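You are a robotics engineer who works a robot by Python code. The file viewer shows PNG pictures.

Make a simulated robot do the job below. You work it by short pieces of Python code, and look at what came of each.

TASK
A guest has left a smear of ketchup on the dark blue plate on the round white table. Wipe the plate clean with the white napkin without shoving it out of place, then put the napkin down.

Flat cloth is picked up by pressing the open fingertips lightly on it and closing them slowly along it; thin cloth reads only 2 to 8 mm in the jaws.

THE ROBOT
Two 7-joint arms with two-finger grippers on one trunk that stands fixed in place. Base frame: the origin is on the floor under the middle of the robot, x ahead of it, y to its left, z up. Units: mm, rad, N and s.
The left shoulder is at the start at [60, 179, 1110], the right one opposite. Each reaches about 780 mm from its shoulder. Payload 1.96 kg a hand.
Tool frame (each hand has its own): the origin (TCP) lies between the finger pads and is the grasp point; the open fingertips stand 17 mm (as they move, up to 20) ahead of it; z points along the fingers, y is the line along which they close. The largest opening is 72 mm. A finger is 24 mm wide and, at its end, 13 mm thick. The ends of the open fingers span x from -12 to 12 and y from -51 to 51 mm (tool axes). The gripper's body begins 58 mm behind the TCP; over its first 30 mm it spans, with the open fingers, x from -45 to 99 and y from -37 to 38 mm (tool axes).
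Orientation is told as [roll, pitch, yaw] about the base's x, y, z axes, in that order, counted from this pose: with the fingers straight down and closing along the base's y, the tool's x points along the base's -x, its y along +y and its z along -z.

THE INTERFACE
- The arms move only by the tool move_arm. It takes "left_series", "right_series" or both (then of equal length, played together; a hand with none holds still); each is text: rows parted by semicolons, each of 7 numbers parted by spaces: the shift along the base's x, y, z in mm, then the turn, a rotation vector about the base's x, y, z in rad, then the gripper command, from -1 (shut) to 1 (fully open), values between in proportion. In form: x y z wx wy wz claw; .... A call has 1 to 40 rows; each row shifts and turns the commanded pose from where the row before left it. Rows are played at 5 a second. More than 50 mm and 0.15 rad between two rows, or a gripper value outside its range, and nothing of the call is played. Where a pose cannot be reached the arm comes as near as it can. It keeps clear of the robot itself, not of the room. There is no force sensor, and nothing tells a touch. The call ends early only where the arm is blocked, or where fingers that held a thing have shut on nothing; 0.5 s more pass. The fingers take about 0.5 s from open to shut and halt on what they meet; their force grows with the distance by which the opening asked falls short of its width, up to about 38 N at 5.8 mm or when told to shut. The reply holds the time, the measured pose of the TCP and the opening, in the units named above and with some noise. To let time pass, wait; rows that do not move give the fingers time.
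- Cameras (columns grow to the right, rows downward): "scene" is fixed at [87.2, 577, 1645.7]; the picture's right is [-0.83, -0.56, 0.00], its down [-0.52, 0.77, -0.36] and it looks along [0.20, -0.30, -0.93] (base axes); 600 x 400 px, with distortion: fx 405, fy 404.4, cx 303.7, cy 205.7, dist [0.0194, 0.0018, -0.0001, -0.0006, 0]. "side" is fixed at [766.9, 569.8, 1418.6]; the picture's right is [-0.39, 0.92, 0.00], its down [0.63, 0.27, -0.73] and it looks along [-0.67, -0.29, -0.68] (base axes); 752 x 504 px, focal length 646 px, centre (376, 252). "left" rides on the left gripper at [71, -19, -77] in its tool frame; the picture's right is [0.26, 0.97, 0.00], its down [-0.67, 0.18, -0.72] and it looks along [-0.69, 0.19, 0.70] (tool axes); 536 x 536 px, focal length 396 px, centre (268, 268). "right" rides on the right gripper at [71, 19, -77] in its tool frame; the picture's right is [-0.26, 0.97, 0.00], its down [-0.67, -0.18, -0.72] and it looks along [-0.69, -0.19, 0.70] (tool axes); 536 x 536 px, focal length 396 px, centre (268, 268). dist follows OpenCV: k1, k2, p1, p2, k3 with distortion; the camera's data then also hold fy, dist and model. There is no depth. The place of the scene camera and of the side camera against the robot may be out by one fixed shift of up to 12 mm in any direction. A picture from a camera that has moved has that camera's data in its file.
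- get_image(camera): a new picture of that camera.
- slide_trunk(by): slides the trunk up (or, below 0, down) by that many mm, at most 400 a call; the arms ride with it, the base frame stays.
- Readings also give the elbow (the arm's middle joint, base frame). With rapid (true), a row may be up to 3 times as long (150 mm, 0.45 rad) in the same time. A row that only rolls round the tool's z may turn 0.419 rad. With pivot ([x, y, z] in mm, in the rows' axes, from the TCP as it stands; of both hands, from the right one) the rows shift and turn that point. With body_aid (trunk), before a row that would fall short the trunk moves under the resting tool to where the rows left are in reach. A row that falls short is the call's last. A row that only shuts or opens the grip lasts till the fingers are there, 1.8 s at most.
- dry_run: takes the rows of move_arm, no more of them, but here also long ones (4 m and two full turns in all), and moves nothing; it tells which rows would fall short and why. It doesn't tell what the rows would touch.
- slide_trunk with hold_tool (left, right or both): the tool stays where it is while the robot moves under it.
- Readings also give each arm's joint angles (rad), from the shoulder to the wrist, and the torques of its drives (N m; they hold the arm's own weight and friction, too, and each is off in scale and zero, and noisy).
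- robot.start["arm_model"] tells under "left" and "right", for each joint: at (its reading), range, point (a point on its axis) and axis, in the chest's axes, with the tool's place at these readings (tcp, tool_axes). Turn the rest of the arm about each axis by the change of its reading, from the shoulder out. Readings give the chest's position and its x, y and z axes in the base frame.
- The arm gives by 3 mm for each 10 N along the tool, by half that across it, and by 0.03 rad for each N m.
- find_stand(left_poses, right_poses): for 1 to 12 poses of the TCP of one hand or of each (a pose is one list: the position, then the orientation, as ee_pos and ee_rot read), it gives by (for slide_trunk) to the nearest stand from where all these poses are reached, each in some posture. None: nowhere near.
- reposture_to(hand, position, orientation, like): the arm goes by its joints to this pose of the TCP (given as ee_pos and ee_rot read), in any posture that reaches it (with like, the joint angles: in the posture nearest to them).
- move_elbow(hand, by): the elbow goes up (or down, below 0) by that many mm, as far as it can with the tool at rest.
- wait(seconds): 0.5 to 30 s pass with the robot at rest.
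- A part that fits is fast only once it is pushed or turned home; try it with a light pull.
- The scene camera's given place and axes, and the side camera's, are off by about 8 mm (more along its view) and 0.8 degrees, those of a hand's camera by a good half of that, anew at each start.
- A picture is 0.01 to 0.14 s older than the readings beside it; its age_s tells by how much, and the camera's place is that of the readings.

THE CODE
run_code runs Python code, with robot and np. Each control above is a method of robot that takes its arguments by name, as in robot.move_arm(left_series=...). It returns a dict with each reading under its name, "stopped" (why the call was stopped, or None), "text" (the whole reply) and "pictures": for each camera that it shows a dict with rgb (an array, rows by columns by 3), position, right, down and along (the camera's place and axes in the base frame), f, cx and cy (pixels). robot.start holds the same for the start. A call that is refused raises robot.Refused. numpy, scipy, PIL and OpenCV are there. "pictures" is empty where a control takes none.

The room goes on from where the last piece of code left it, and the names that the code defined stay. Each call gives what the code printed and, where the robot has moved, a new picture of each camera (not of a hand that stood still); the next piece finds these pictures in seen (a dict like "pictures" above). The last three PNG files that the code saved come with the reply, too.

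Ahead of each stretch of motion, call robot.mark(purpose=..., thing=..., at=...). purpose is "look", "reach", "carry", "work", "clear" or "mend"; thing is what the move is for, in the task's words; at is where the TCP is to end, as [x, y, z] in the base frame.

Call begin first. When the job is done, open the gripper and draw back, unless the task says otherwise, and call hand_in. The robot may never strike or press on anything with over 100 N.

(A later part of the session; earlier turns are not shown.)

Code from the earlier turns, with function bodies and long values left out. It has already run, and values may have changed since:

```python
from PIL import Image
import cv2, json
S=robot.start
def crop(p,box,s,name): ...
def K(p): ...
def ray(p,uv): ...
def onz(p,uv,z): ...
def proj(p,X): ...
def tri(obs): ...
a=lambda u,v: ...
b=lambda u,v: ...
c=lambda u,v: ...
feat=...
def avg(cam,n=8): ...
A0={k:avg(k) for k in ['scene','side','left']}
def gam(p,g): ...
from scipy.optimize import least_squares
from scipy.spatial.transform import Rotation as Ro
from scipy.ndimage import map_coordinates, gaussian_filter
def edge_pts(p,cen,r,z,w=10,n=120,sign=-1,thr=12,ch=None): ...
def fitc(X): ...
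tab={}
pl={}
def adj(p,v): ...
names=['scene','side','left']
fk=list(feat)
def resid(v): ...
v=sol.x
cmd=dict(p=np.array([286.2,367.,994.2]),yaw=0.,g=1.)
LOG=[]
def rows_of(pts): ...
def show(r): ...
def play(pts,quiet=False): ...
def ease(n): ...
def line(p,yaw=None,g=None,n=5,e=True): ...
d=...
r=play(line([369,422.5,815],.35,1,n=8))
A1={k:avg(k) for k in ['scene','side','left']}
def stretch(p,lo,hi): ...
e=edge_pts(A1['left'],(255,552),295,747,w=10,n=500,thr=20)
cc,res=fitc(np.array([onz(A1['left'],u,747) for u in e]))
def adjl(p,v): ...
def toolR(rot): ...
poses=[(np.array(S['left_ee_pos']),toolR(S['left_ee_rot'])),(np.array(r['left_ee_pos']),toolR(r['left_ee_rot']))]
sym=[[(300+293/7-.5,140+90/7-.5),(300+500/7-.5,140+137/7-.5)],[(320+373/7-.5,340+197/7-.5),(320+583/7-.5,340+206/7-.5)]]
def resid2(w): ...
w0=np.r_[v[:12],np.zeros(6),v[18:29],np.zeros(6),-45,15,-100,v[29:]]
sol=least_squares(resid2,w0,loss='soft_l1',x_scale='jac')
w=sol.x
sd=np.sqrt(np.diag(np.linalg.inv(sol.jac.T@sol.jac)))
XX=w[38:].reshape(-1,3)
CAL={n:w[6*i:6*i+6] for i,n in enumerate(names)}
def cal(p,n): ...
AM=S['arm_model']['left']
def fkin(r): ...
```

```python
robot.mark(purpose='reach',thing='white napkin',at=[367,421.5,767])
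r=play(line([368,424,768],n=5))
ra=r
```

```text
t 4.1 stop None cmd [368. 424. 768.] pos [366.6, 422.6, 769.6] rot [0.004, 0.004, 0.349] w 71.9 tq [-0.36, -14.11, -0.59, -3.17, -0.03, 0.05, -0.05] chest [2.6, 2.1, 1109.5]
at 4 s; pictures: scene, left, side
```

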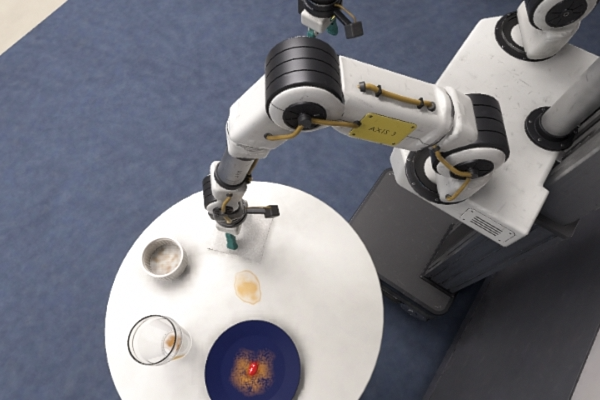

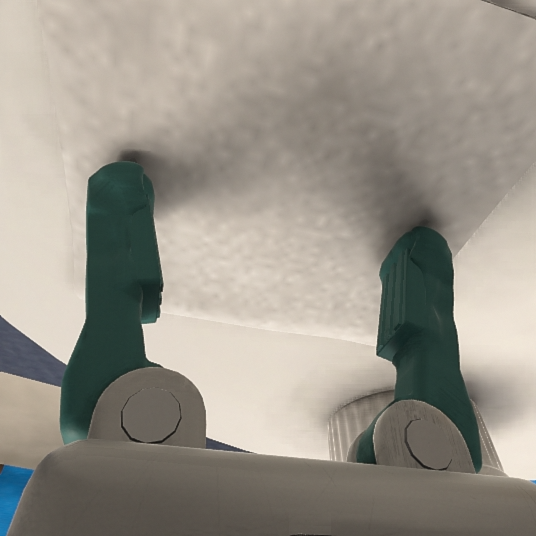

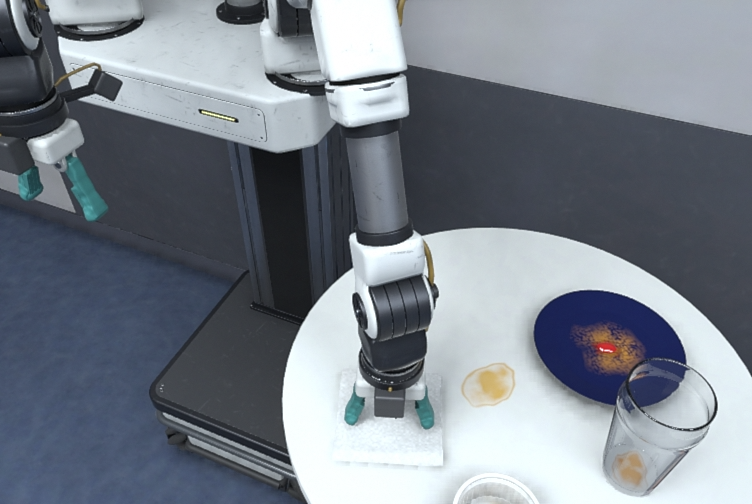

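```python
A2={k:avg(k) for k in ['left']}
def ortho(p,cen,z,half,res=.5,yaw=0,rgb=False):
    s=np.arange(-half[0],half[0],res);t=np.arange(-half[1],half[1],res);U,V=np.meshgrid(s,t,indexing='ij')
    X=np.c_[cen[0]+U.ravel()*np.cos(yaw)-V.ravel()*np.sin(yaw),cen[1]+U.ravel()*np.sin(yaw)+V.ravel()*np.cos(yaw),np.full(U.size,z)]
    uv=proj(p,X).reshape(*U.shape,2).astype(np.float32)
    im=p['fl'] if 'fl' in p else p['rgb']
    o=cv2.remap(im.astype(np.float32),uv[...,0],uv[...,1],cv2.INTER_CUBIC)
    return o if rgb else o.mean(2)
def hp(i): return gaussian_filter(i,1)-gaussian_filter(i,6)
for cen in [(365,420),(392,430),(352,390),(345,445)]:
  out=[]
  for z in np.arange(738,760,2):
    i1=hp(ortho(cal(A1['left'],'left'),cen,z,(24,24),yaw=.35));i2=hp(ortho(cal(A2['left'],'left'),cen,z,(14,14),yaw=.35))
    m=cv2.matchTemplate(i1,i2,cv2.TM_CCOEFF_NORMED);ij=np.unravel_index(m.argmax(),m.shape);out.append((int(z),round(float(m.max()),2),float(ij[0]-20)/2,float(ij[1]-20)/2))
  print(cen,out)
```

```text
(365, 420) [(738, 0.77, -2.5, 0.5), (740, 0.76, -2.0, 0.5), (742, 0.77, -2.0, 1.0), (744, 0.79, -1.5, 1.0), (746, 0.8, -1.0, 1.0), (748, 0.79, -0.5, 1.0), (750, 0.8, 0.0, 1.0), (752, 0.82, 0.0, 1.5), (754, 0.84, 0.5, 1.5), (756, 0.82, 1.0, 1.5), (758, 0.81, 1.5, 2.0)]
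(392, 430) [(738, 0.86, -4.0, 0.5), (740, 0.88, -3.5, 1.0), (742, 0.89, -3.0, 1.0), (744, 0.91, -2.5, 1.0), (746, 0.92, -1.5, 1.0), (748, 0.93, -1.0, 1.0), (750, 0.95, -0.5, 1.5), (752, 0.97, 0.0, 1.5), (754, 0.97, 0.5, 1.5), (756, 0.95, 1.5, 1.5), (758, 0.95, 2.0, 1.5)]
(352, 390) [(738, 0.21, 6.0, 6.0), (740, 0.22, 6.0, 6.0), (742, 0.22, 6.0, 6.0), (744, 0.22, -0.5, 1.5), (746, 0.28, -0.5, 1.5), (748, 0.3, -0.5, 1.5), (750, 0.3, 0.0, 1.5), (752, 0.31, 0.5, 1.5), (754, 0.36, 1.0, 1.5), (756, 0.41, 1.0, 1.5), (758, 0.45, 1.5, 1.5)]
(345, 445) [(738, 0.62, -2.0, -0.5), (740, 0.62, -1.5, -0.5), (742, 0.62, -1.5, 0.0), (744, 0.61, -1.0, 0.0), (746, 0.56, -1.0, 0.5), (748, 0.44, -0.5, 1.0), (750, 0.34, 0.0, 1.0), (752, 0.35, 0.5, 1.5), (754, 0.39, 0.5, 2.0), (756, 0.35, 1.0, 2.0), (758, 0.29, 1.5, 2.5)]
at 4 s; pictures: none, as the robot has not moved
```

```python
robot.mark(purpose='reach',thing='white napkin',at=[366.5,422.5,765.5])
r=play(line([368,424,763.5],n=2))
def force(r,r0):
    J=fkin(r)[1];dt=np.array(r['left_joint torques'])-np.array(r0['left_joint torques'])
    return -np.linalg.lstsq(J,dt,rcond=None)[0]
print(force(r,ra))
```

```text
t 4.8 stop None cmd [368.  424.  763.5] pos [368.1, 421.6, 769.2] rot [0.004, 0.002, 0.349] w 71.9 tq [-0.48, -9.28, -0.55, -2.08, -0.02, -0.12, -0.01] chest [1.5, 0.8, 1110.1]
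[-1.448 -1.257 13.882]
at 5 s; pictures: scene, side
```

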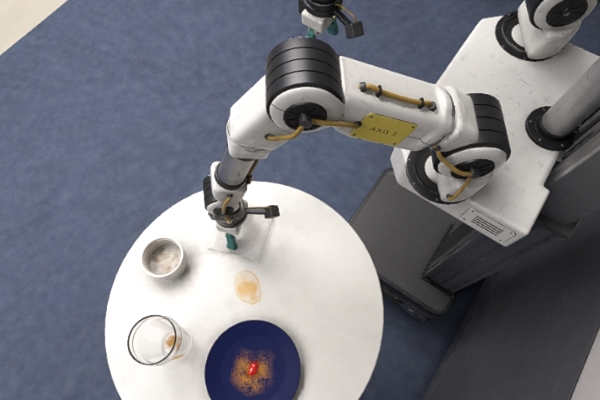

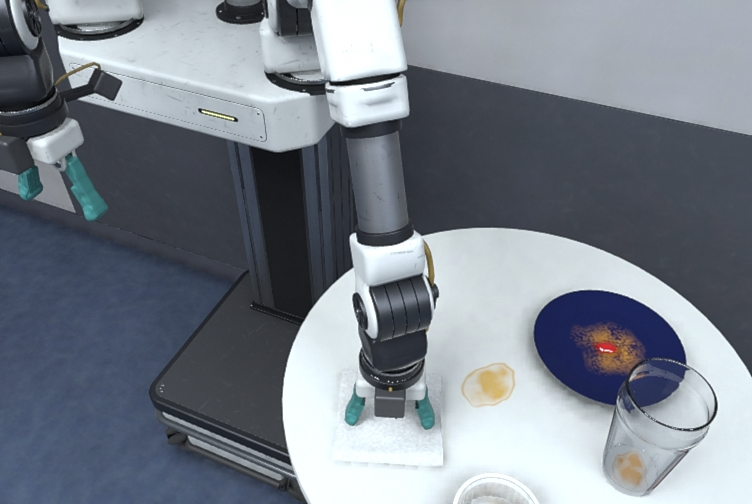

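```python
robot.mark(purpose='reach',thing='white napkin',at=[367.5,422,769])
gs=np.linspace(1,-1,13)[1:]
zs=[766.3,767.2,767.8,768.2,768.4,768.4,768.3,768.1,767.8,767.3,766.8,766.3]
r=play([[368,424,z,.35,g] for z,g in zip(zs,gs)]+[[368,424,766.3,.35,-1]])
print(force(r,ra))
```

```text
t 16.4 stop None cmd [368.  424.  766.3] pos [367.2, 421.7, 770.6] rot [0.004, -0.002, 0.347] w 4.7 tq [-0.55, -11.82, -0.92, -2.11, -0.02, 0.16, -0.02] chest [2.3, 0.9, 1110.9]
[0.637 0.071 5.34 ]
at 17 s; pictures: scene, left, side
```

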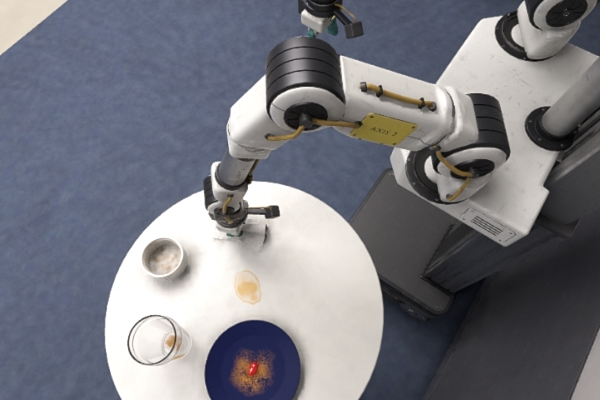

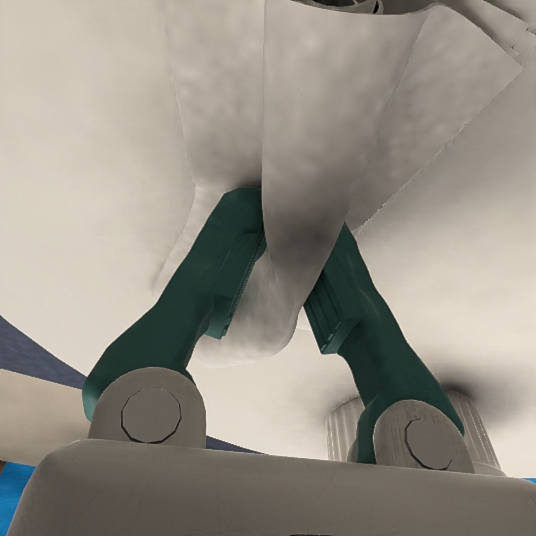

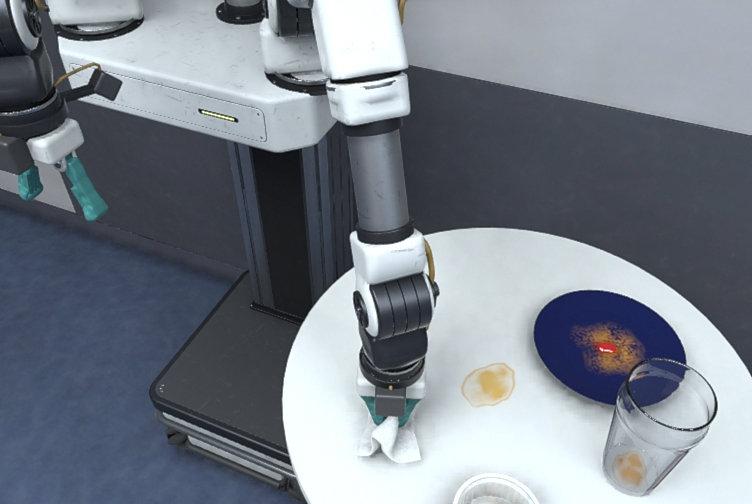

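```python
def bez(ctrl,n,yaw=None,g=None):
    C=np.array([cmd['p']]+list(ctrl),float);out=[]
    y1=cmd['yaw'] if yaw is None else yaw;g1=cmd['g'] if g is None else g
    for u in ease(n):
        Q=C.copy()
        while len(Q)>1: Q=Q[:-1]*(1-u)+Q[1:]*u
        out.append(np.r_[Q[0],cmd['yaw']+(y1-cmd['yaw'])*u,cmd['g']+(g1-cmd['g'])*u])
    return out
robot.mark(purpose='carry',thing='white napkin',at=[300,490,862])
r=play(bez([[368,424,850],[300,490,860]],8))
```

```text
t 18.8 stop None cmd [300. 490. 860.] pos [298.9, 489.7, 862.4] rot [0.002, -0.001, 0.347] w 4.1 tq [-1.04, -13.11, -0.9, -4.08, -0.05, 0.09, 0.03] chest [1.3, 2.5, 1110.6]
at 19 s; pictures: scene, left, side
```

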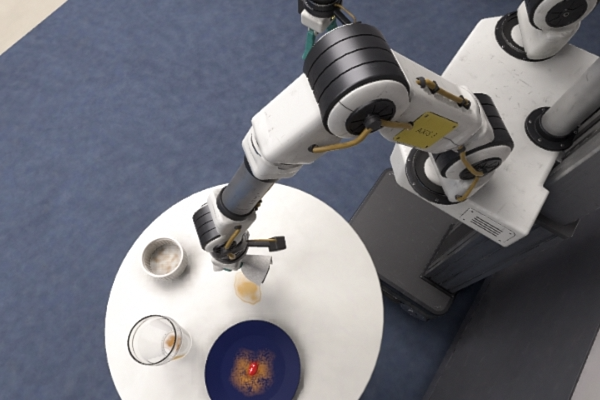

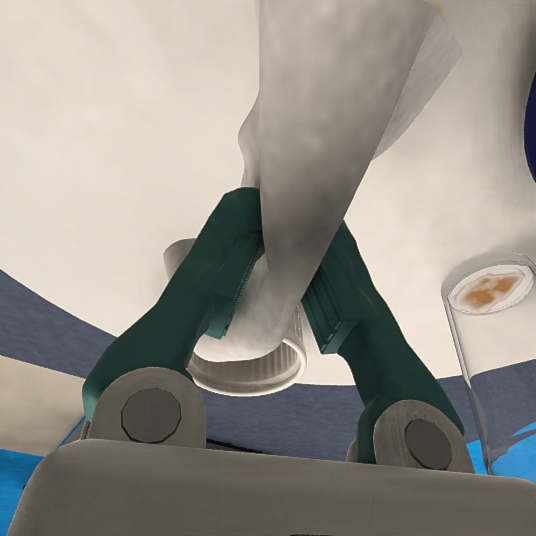

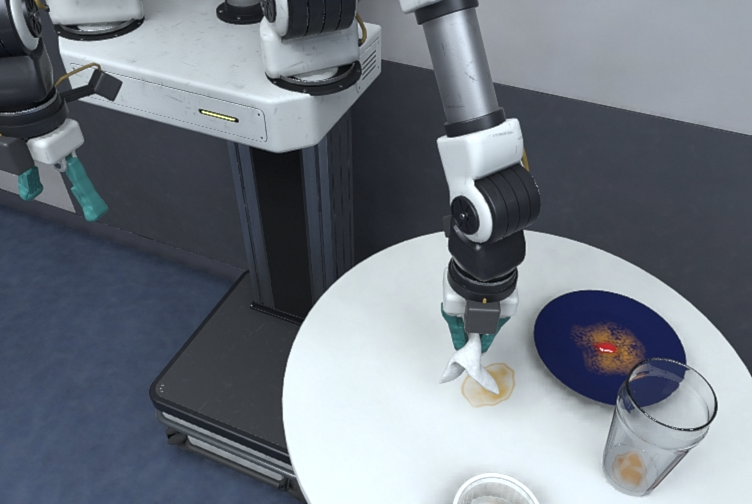

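```python
A3={k:avg(k) for k in ['scene','side','left']}
crop(A3['side'],(420,290,540,420),7,'b.png')
PC=np.array([159.7,640.5])
def plateview(A,name='a.png',z=756,half=110):
    ims=[]
    for k in A:
        o=ortho(cal(A[k],k),PC,z,(half,half),res=1/3,rgb=True);o=(255*(o.clip(0,255)/255)**.7).astype(np.uint8).copy()
        for s in range(-100,101,20):
            i=(s+half)*3
            cv2.line(o,(i,0),(i,8),(0,255,0),1);cv2.line(o,(0,i),(8,i),(0,255,0),1)
            cv2.putText(o,str(s),(i-10,20),0,.35,(0,160,0));cv2.putText(o,str(s),(10,i+4),0,.35,(0,160,0))
        cv2.circle(o,(half*3,half*3),64*3,(0,200,0),1);cv2.drawMarker(o,(half*3,half*3),(0,255,0),0,8)
        ims.append(o)
    Image.fromarray(np.hstack(ims)).save(name)
plateview({k:A0[k] for k in ['scene','side']})
for z in range(748,764):
    o=[ortho(cal(A0[k],k),PC+[-10,-5],z,(35,45),rgb=True) for k in ['scene','side']]
    o=[gaussian_filter(i[...,1]-i[...,2],2)-gaussian_filter(i[...,1]-i[...,2],10) for i in o]
    print(z,round(np.corrcoef(o[0].ravel(),o[1].ravel())[0,1],3),end='; ')
```

```text
748 0.164; 749 0.228; 750 0.311; 751 0.416; 752 0.539; 753 0.669; 754 0.791; 755 0.887; 756 0.94; 757 0.94; 758 0.889; 759 0.795; 760 0.676; 761 0.549; 762 0.43; 763 0.327;
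at 19 s; pictures: b.png, a.png
```

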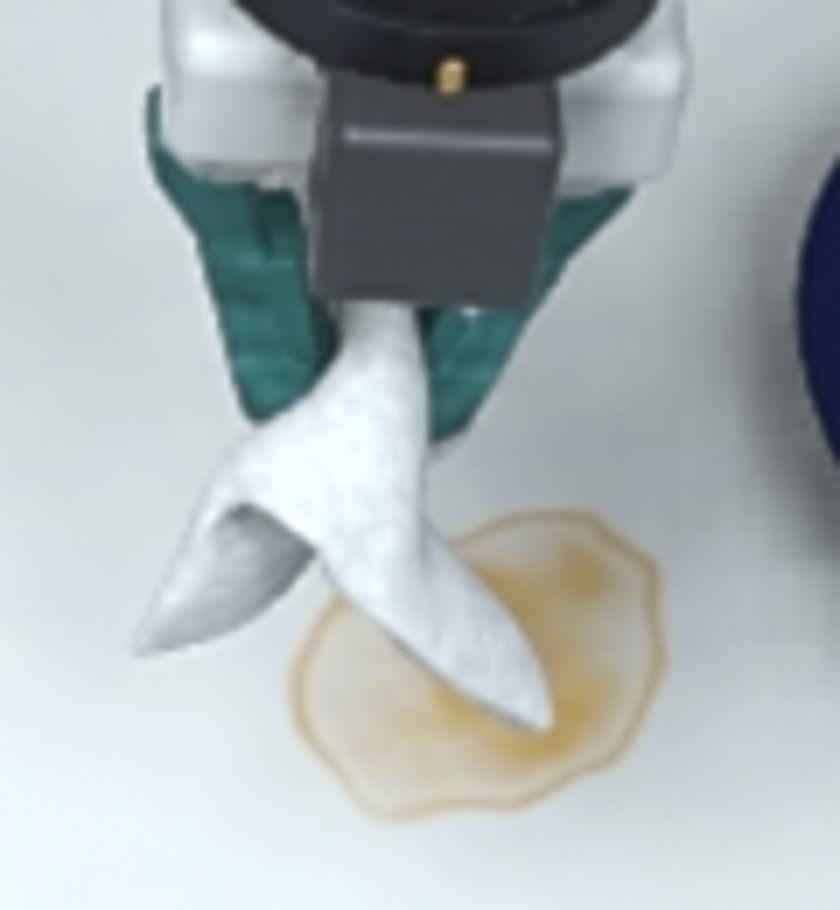

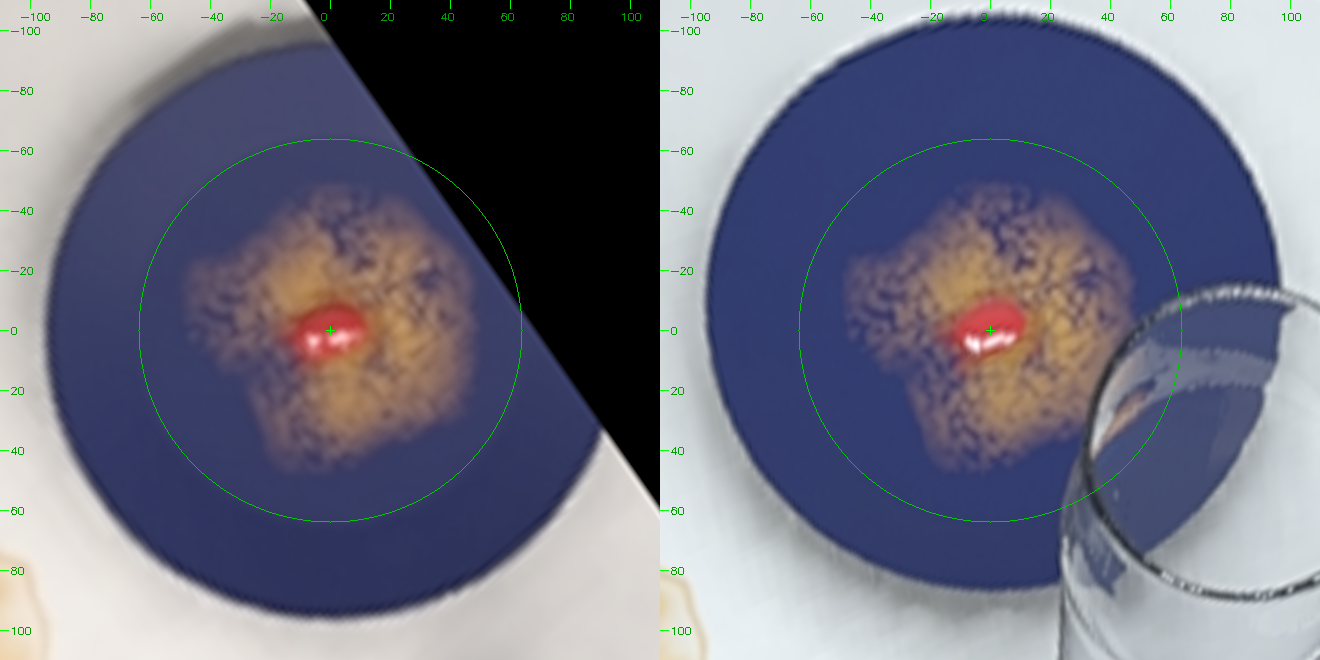

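```python
OFF=np.array([1.,1.3])   # command minus reading, in x and y
ex=np.array([np.cos(.35),np.sin(.35)]);ey=np.array([-np.sin(.35),np.cos(.35)])
def W(u,v,z): return np.r_[PC+OFF+u*ex+v*ey,z]
t=W(0,-35,784)
robot.mark(purpose='carry',thing='white napkin',at=[float(t[0]),float(t[1]),780])
r=play(bez([[230,555,860],[t[0],t[1],860],[t[0],t[1],820],t],12))
rb=r
def platepos(n=3,cams=('side','scene')):
    out={}
    for k in cams:
        p=cal(avg(k,n),k);e=edge_pts(p,PC,95.2,766,w=8,n=90,sign=1,thr=25,ch=0)
        X=np.array([onz(p,u,766) for u in e])
        f=lambda c:np.hypot(X[:,0]-c[0],X[:,1]-c[1])-95.24
        s=least_squares(f,PC,loss='cauchy',f_scale=.5);out[k]=(s.x.round(1),int((abs(f(s.x))<1).sum()))
    return out
print(platepos())
```

```text
t 21.7 stop None cmd [172.701 608.922 784.   ] pos [172.2, 607.9, 786.2] rot [0.002, -0.001, 0.347] w 4.2 tq [-0.35, -14.53, -0.6, -4.04, 0.01, 0.09, -0.06] chest [0.9, 3.0, 1110.6]
{'side': (array([159.7, 640.5]), 44), 'scene': (array([159.8, 640.3]), 23)}
at 22 s; pictures: scene, left, side
```

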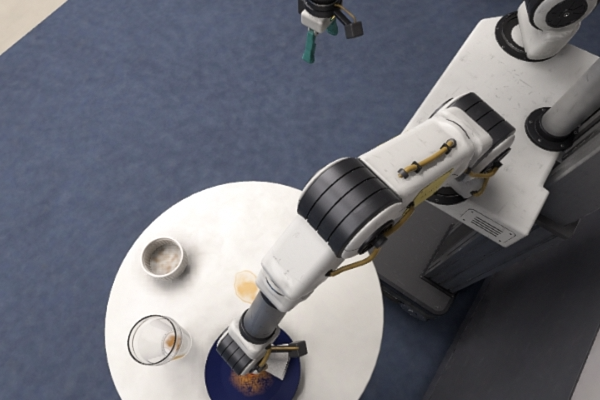

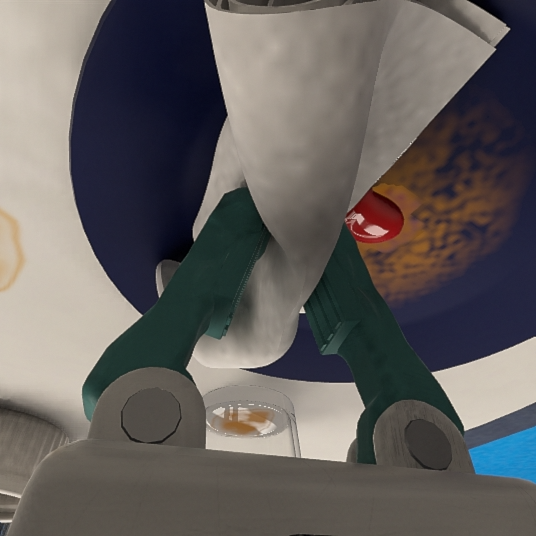

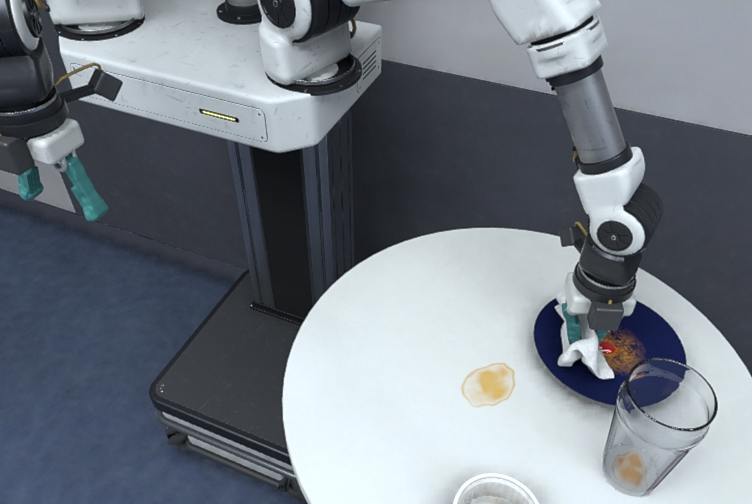

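```python
robot.mark(purpose='work',thing='dark blue plate',at=[172,608,778])
for z in [780,778.5,777.5,776.5,775.5,774.5]:
    r=play(line(W(0,-35,z),n=1));F=force(r,rb);print(F)
    if F[2]>1.8: break
print(platepos())
```

```text
t 22.8 stop None cmd [172.701 608.922 780.   ] pos [172.7, 608.5, 781.5] rot [-0.001, 0.001, 0.348] w 4.2 tq [-0.56, -15.3, -0.62, -3.55, 0.03, 0.01, -0.04] chest [0.9, 2.9, 1110.6]
[ 0.259  1.75  -2.785]
t 23.3 stop None cmd [172.701 608.922 778.5  ] pos [172.6, 606.9, 780.8] rot [0.001, 0.001, 0.348] w 4.2 tq [-0.76, -14.65, -0.5, -3.56, 0.04, 0.11, -0.02] chest [0.8, 2.8, 1110.6]
[-0.164  1.351 -1.065]
t 23.8 stop None cmd [172.701 608.922 777.5  ] pos [172.5, 607.1, 780.5] rot [-0.001, 0.001, 0.348] w 4.2 tq [-0.43, -13.92, -0.48, -3.7, 0.05, 0.17, -0.05] chest [0.8, 2.7, 1110.6]
[-0.11   0.344  1.147]
t 24.4 stop None cmd [172.701 608.922 776.5  ] pos [173.3, 607.5, 780.0] rot [0.001, 0.001, 0.348] w 4.2 tq [-0.65, -12.86, -0.49, -2.98, 0.02, 0.3, -0.02] chest [0.8, 2.4, 1110.0]
[-0.048  1.179  2.95 ]
{'side': (array([159.7, 640.4]), 46), 'scene': (array([159.9, 640.1]), 25)}
at 26 s; pictures: scene, left, side
```

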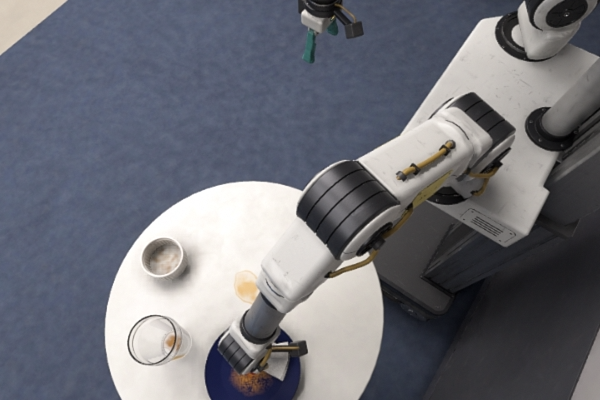

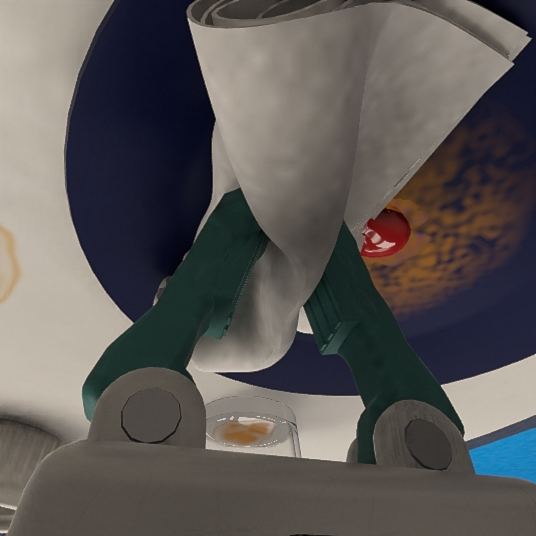

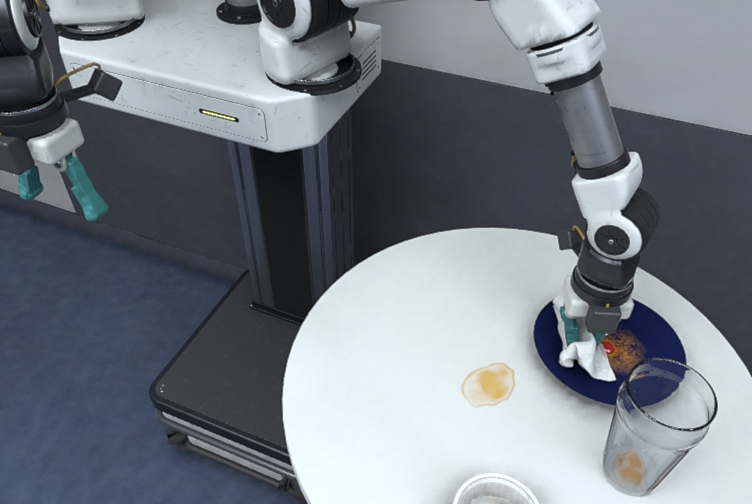

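```python
rb=LOG[-4][1]
t=W(0,42,780)
robot.mark(purpose='work',thing='smear of ketchup on the dark blue plate',at=[float(x) for x in t])
r=play([np.r_[W(0,vv,777.8),.35,-1] for vv in [-33,-28,-22,-16]]);print(force(r,rb))
pp=platepos(2);print(pp)
if np.linalg.norm(pp['side'][0]-PC)<2:
    r=play([np.r_[W(0,vv,777.8),.35,-1] for vv in np.linspace(-16,42,8)[1:]]);print(force(r,rb));print(platepos(2))
```

```text
t 27.2 stop None cmd [166.186 626.77  777.8  ] pos [166.4, 625.5, 780.4] rot [-0.001, 0.001, 0.348] w 4.2 tq [-0.52, -14.94, -0.84, -3.52, -0.04, -0.1, 0.0] chest [0.8, 2.4, 1110.0]
[ 0.178 -0.559  1.142]
{'side': (array([159.9, 640.5]), 47), 'scene': (array([159.7, 640.2]), 37)}
t 29.7 stop None cmd [146.298 681.254 777.8  ] pos [147.1, 679.6, 780.5] rot [-0.001, 0.001, 0.348] w 4.2 tq [-0.9, -16.86, -0.78, -4.58, 0.01, -0.02, 0.0] chest [1.3, 3.1, 1109.5]
[-0.353 -0.685 -2.697]
{'side': (array([159.9, 640.6]), 46), 'scene': (array([159.7, 640.4]), 33)}
at 31 s; pictures: scene, left, side
```

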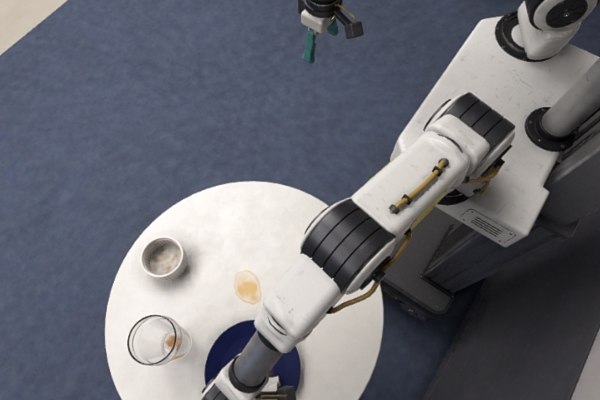

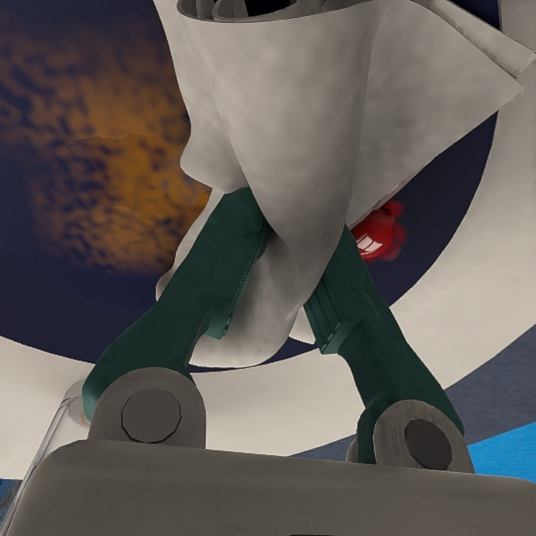

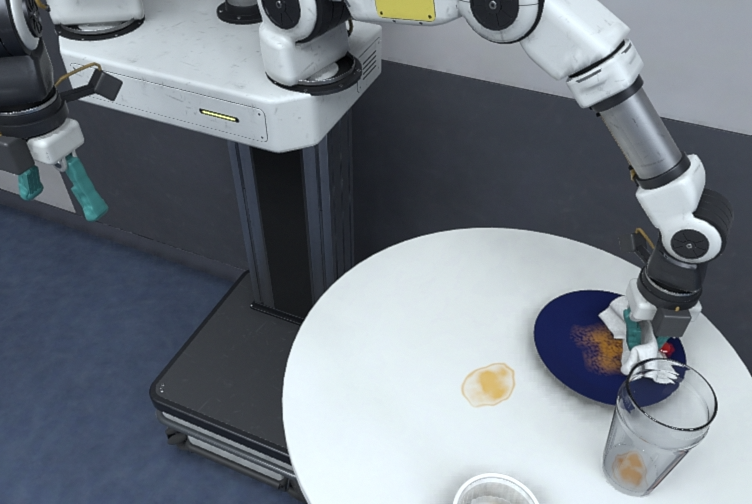

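```python
A4={k:avg(k) for k in ['side','left']}
plateview(A4,'a.png',z=757)
crop(gam(A4['left'],.7),(320,160,450,300),7,'b.png')
crop(gam(A4['left'],.7),(0,0,240,320),3.5,'c.png')
for z in [757,760,763]:
    print([ (np.array([ex,ey])@(onz(cal(A4['left'],'left'),u,z)[:2]-PC)).round(1) for u in [(375,235),(406,240),(398,205),(362,260),(352,228)]])
X,_=tri([(cal(A4['left'],'left'),(375,235)),(cal(A4['side'],'side'),(666,349))]);print(X,_,np.array([ex,ey])@(X[:2]-PC))
```

```text
[array([ 3. , 76.9]), array([ 2.3, 88.2]), array([-10.4,  78.3]), array([15.2, 77.6]), array([ 2.2, 68. ])]
[array([ 0.8, 75.2]), array([ 0.1, 86.1]), array([-12.2,  76.6]), array([12.6, 75.9]), array([-0.1, 66.6])]
[array([-1.5, 73.4]), array([-2.1, 84.1]), array([-14.1,  74.8]), array([10. , 74.2]), array([-2.3, 65.1])]
[134.495 711.193 760.3  ] [0.1, 0.1] [ 0.564 75.05 ]
at 31 s; pictures: a.png, b.png, c.png
```

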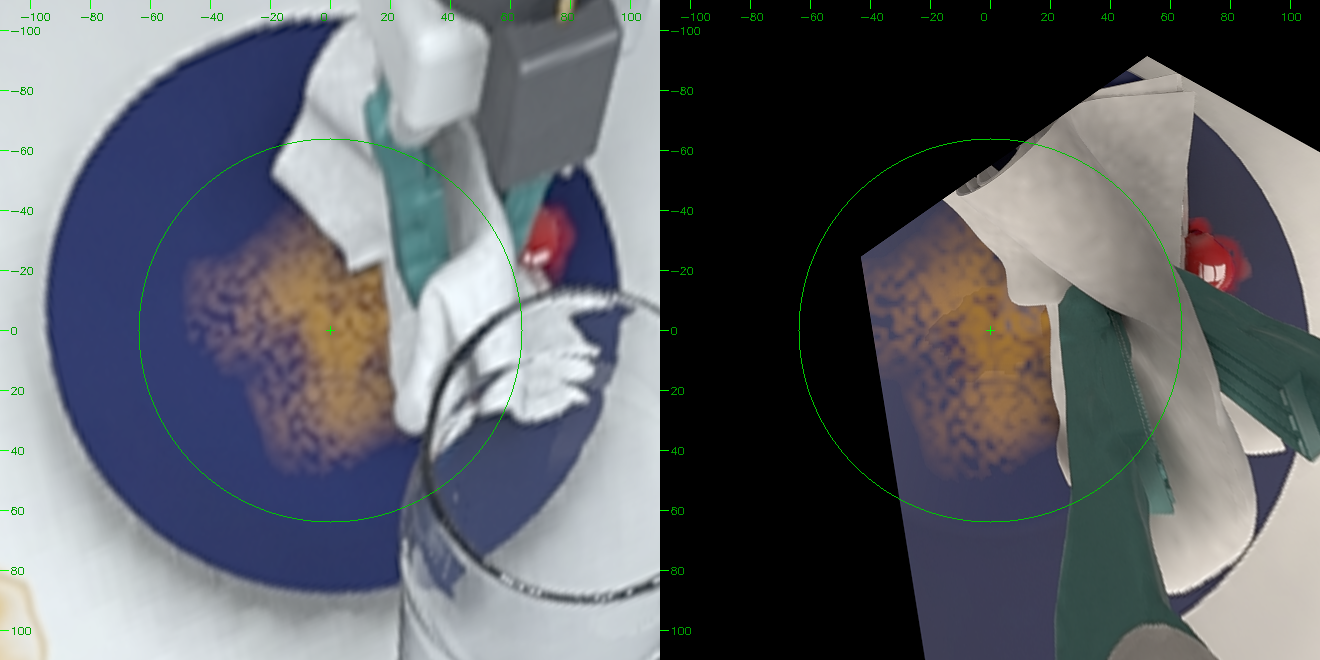

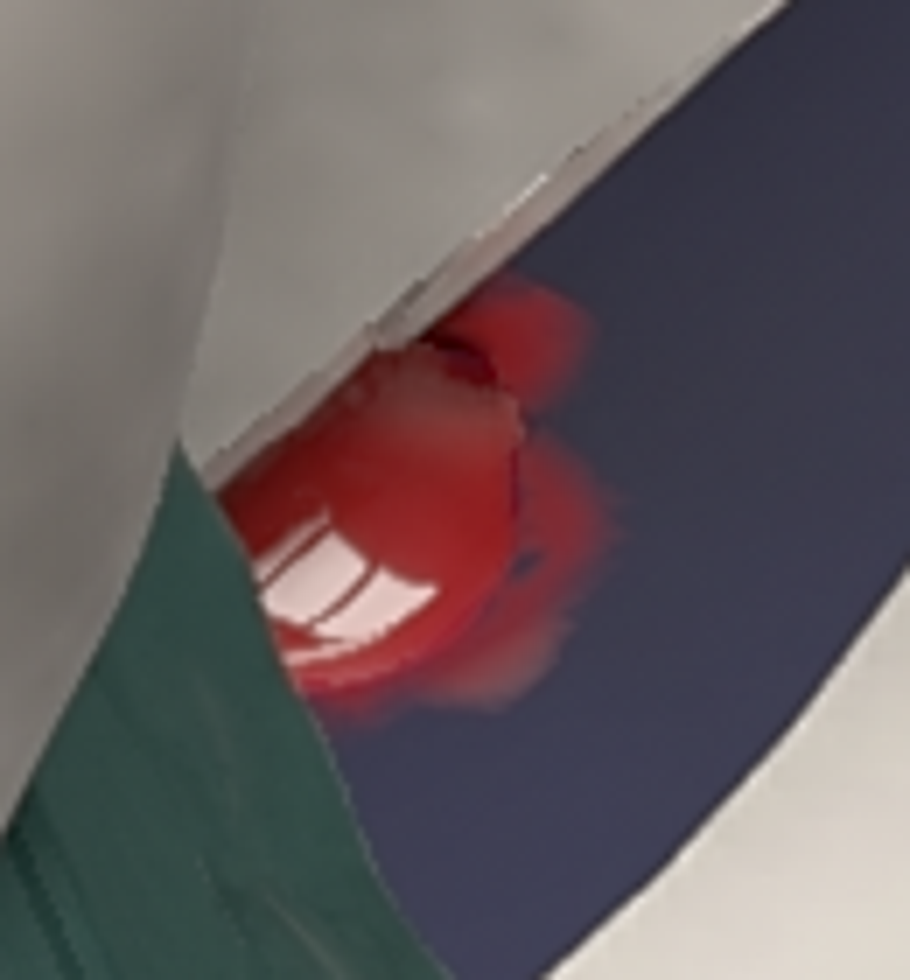

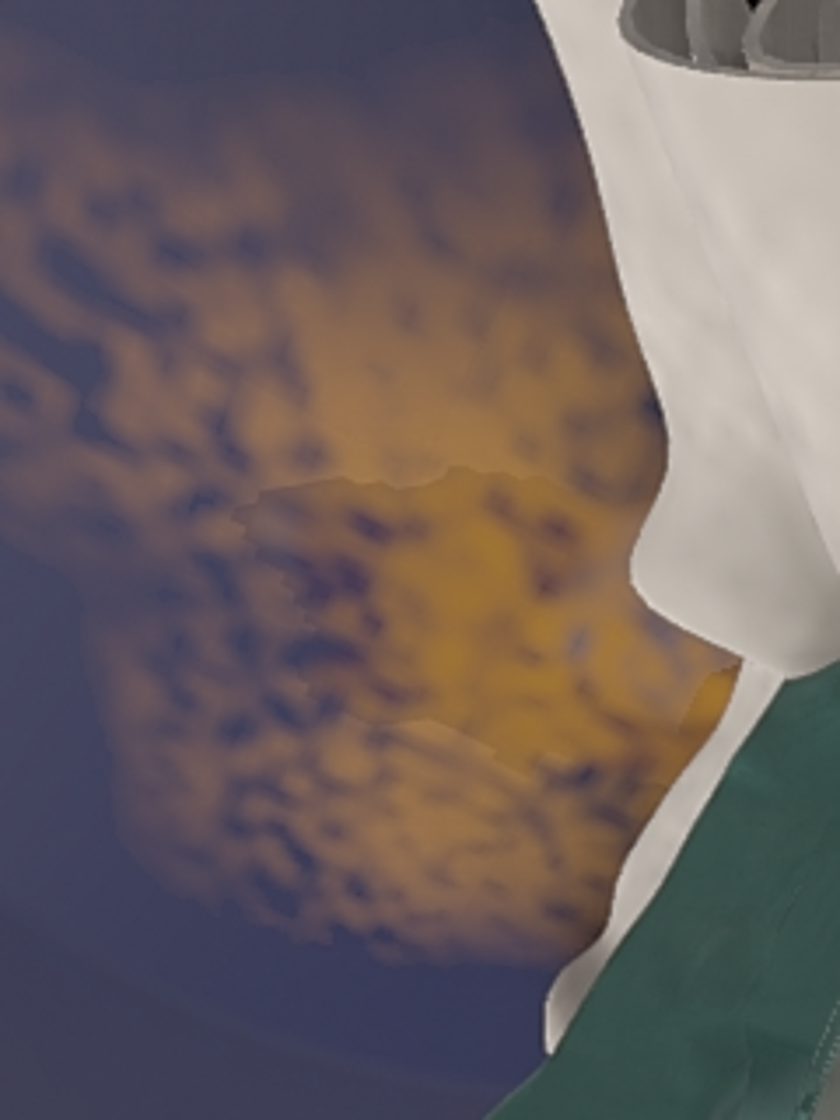

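```python
t=W(0,82,815)
robot.mark(purpose='work',thing='smear of ketchup on the dark blue plate',at=[float(t[0]),float(t[1]),790])
r=play(bez([W(0,36,800),W(0,40,822),t],7));rc=r
A5={k:avg(k,4) for k in ['side','left']}
crop(gam(A5['side'],.8),(560,260,730,400),7,'b.png')
```

```text
t 32.6 stop None cmd [132.582 718.829 815.   ] pos [133.0, 716.2, 816.3] rot [0.001, 0.001, 0.348] w 4.2 tq [-1.13, -17.68, -0.69, -5.77, 0.0, 0.15, 0.02] chest [1.3, 3.1, 1109.5]
at 34 s; pictures: scene, left, side, b.png
```

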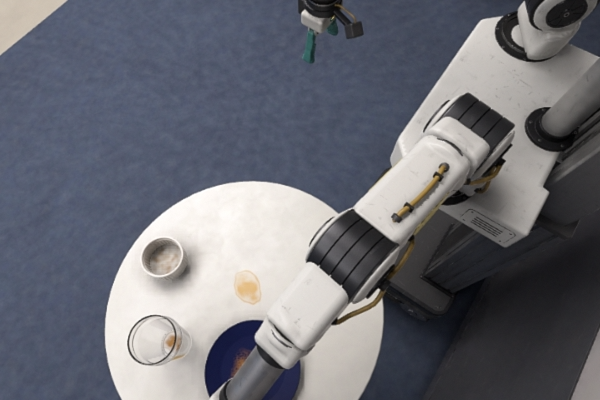

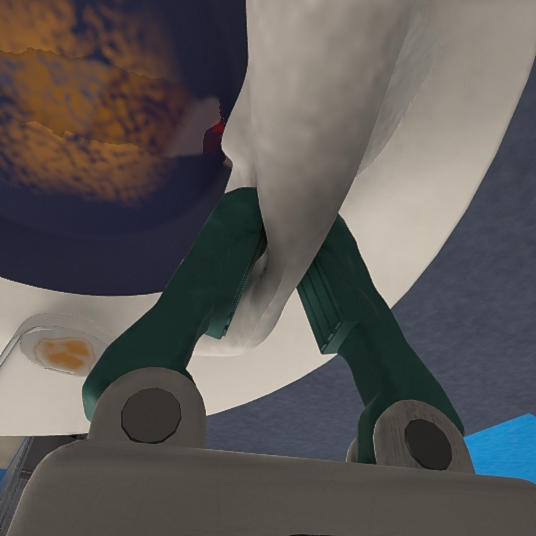

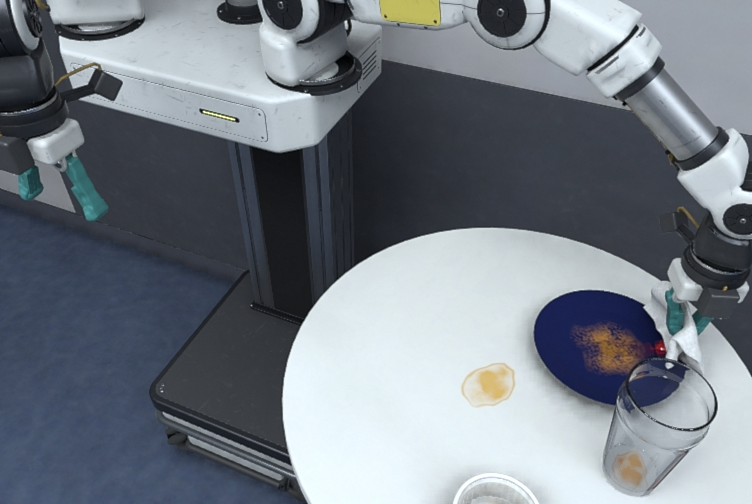

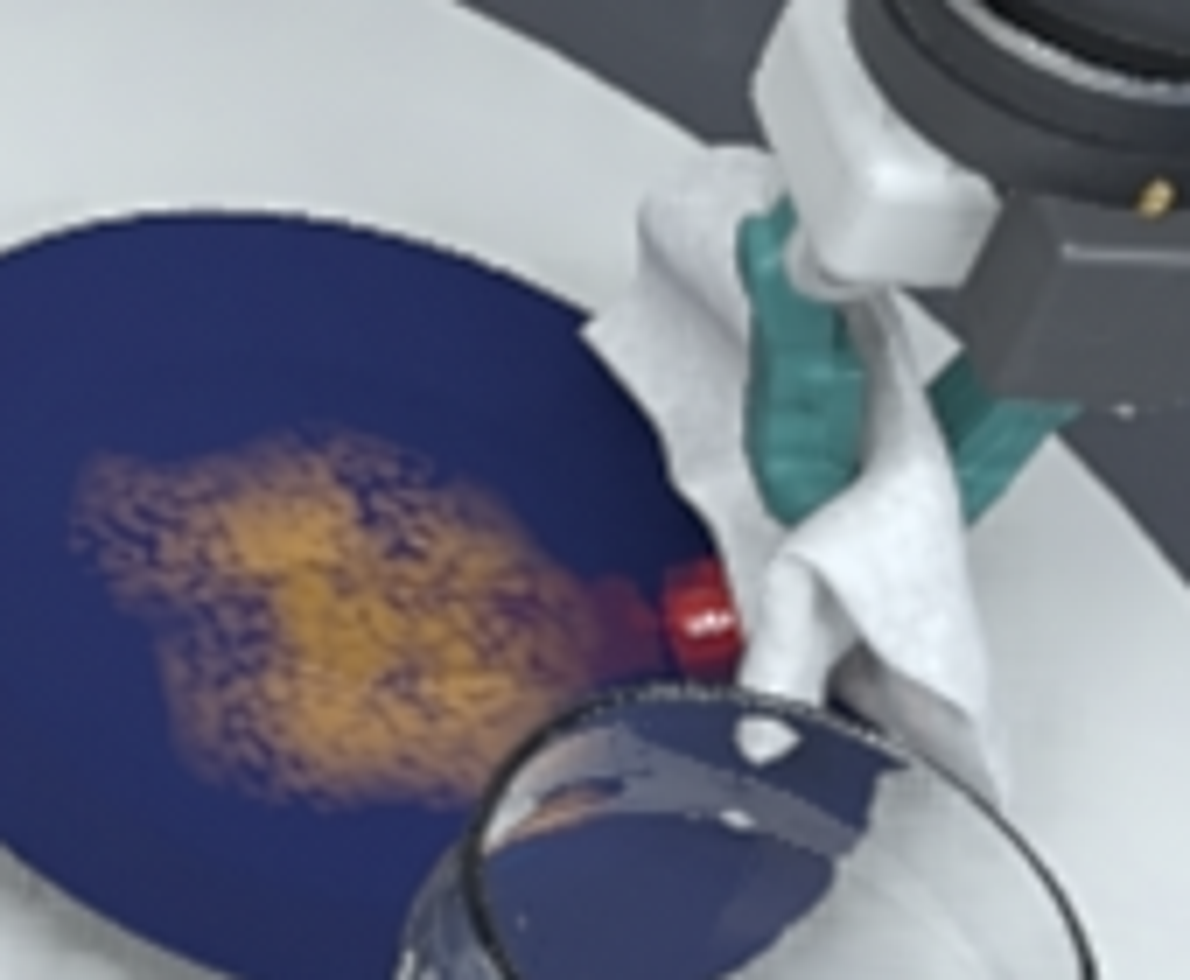

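```python
t=W(0,84,789)
robot.mark(purpose='work',thing='smear of ketchup on the dark blue plate',at=[float(x) for x in t])
r=play(line(W(0,84,791),n=5));rc=r
for z in [789,787.5,786.5,785.5,784.5]:
    r=play(line(W(0,84,z),n=1));F=force(r,rc);print(F)
    if F[2]>1.3: break
print(platepos(2,('side',)))
```

```text
t 35.2 stop None cmd [131.897 720.707 791.   ] pos [132.3, 718.3, 794.0] rot [-0.001, 0.001, 0.348] w 4.2 tq [-0.82, -17.84, -0.59, -5.02, 0.01, -0.06, -0.03] chest [1.3, 3.0, 1109.5]
t 35.8 stop None cmd [131.897 720.707 789.   ] pos [129.9, 718.6, 792.2] rot [-0.001, 0.001, 0.348] w 4.2 tq [-0.64, -16.68, -0.73, -5.26, -0.05, -0.1, -0.01] chest [1.2, 2.7, 1109.5]
[ 0.067 -2.101  3.008]
{'side': (array([158.8, 640.9]), 40)}
at 36 s; pictures: scene, left, side
```

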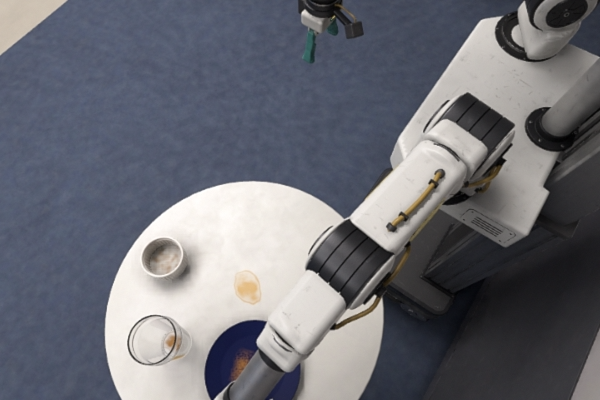

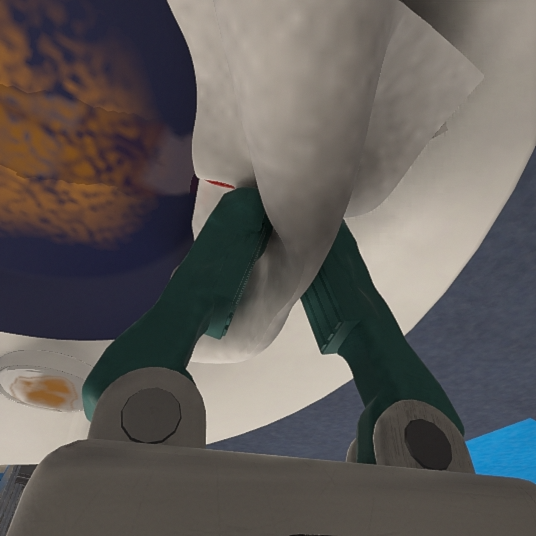

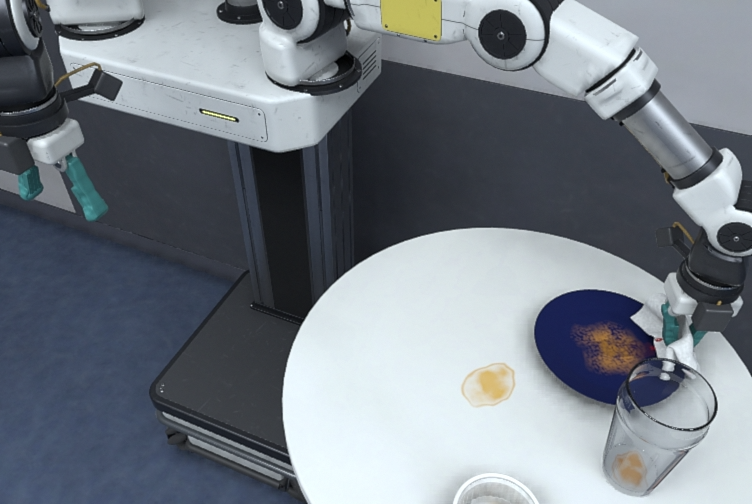

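```python
def z0(rr): return 779+max(0,rr-54)*0.365
t=W(0,45,780)
robot.mark(purpose='work',thing='smear of ketchup on the dark blue plate',at=[float(x) for x in t])
robot.wait(seconds=2)
r=play([np.r_[W(0,vv,z0(vv)-1),.35,-1] for vv in np.linspace(84,69,7)[1:]]);print(force(r,rc));print(platepos(1,('side',)))
m1=r['pictures']
r=play([np.r_[W(0,vv,z0(vv)-1.2),.35,-1] for vv in np.linspace(69,42,10)[1:]]);print(force(r,rc));print(platepos(1,('side',)))
print(m1.keys())
```

```text
t 40.3 stop None cmd [137.04  706.617 783.475] pos [138.5, 706.4, 786.2] rot [0.001, 0.001, 0.348] w 4.2 tq [-0.36, -16.96, -0.55, -5.28, 0.01, 0.16, -0.06] chest [1.3, 3.0, 1109.5]
[ 0.284 -1.134  1.957]
{'side': (array([159.6, 640.9]), 44)}
t 42.7 stop None cmd [146.298 681.254 777.8  ] pos [146.1, 680.8, 779.7] rot [0.004, -0.001, 0.35] w 4.2 tq [-1.13, -15.61, -0.4, -3.97, 0.06, 0.3, 0.03] chest [1.2, 2.7, 1109.5]
[-0.306  0.879  3.72 ]
{'side': (array([159.7, 640.8]), 48)}
dict_keys([])
at 43 s; pictures: scene, left, side
```

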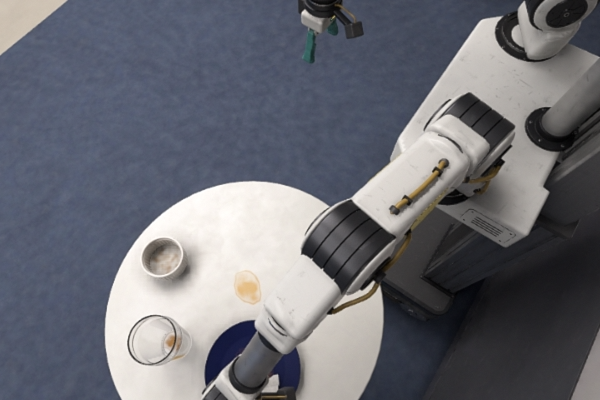

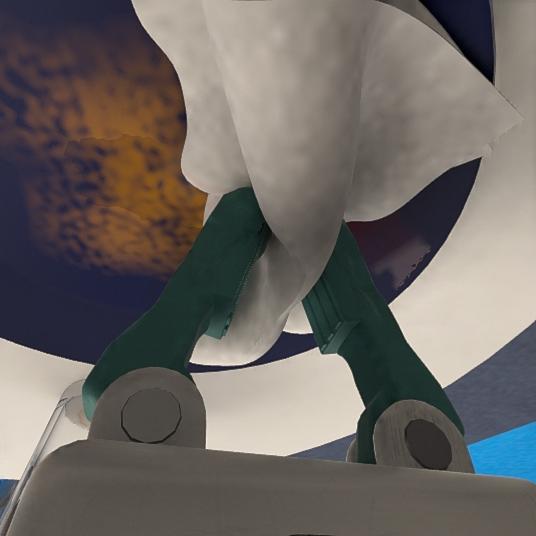

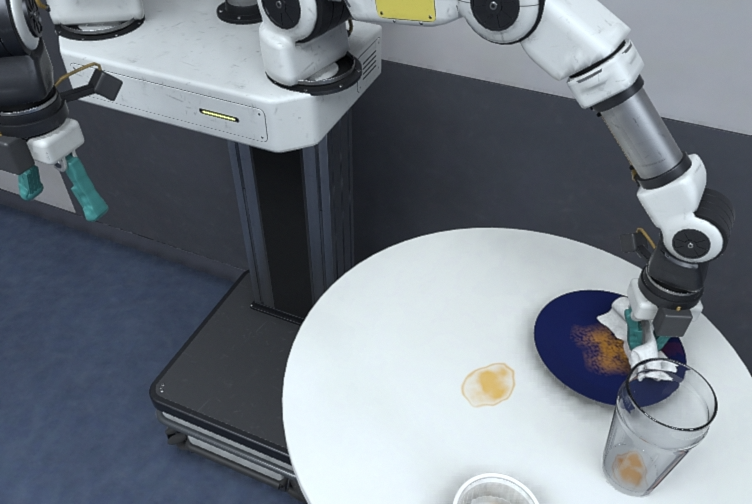

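```python
t=W(0,-20,780)
robot.mark(purpose='work',thing='smear of ketchup on the dark blue plate',at=[float(x) for x in t])
r=play([np.r_[W(0,vv,777.3),.35,-1] for vv in np.linspace(42,20,6)[1:]]);print(force(r,rb));pp=platepos(1,('side',));print(pp)
if np.linalg.norm(pp['side'][0]-PC)<2:
    r=play([np.r_[W(0,vv,777.3),.35,-1] for vv in np.linspace(20,-20,10)[1:]]);print(force(r,rb));print(platepos(1,('side',)))
A6={k:avg(k,4) for k in ['side','left']}
plateview(A6,'a.png',z=757)
crop(gam(A6['left'],.6),(320,60,536,360),4,'b.png')
```

```text
t 44.7 stop None cmd [153.842 660.587 777.3  ] pos [153.0, 661.0, 780.0] rot [0.004, -0.001, 0.347] w 4.2 tq [-0.87, -14.58, -0.21, -4.0, 0.1, 0.26, -0.03] chest [1.3, 2.6, 1109.5]
[-0.96  -1.165  2.033]
{'side': (array([159.9, 640.7]), 48)}
t 47.3 stop None cmd [167.558 623.013 777.3  ] pos [166.0, 622.8, 780.5] rot [0.002, 0.001, 0.349] w 4.2 tq [-1.18, -14.43, -0.3, -2.95, 0.06, 0.19, 0.0] chest [1.3, 2.6, 1109.5]
[-0.694  1.02   1.318]
{'side': (array([159.8, 640.6]), 46)}
at 47 s; pictures: scene, left, side, a.png, b.png
```

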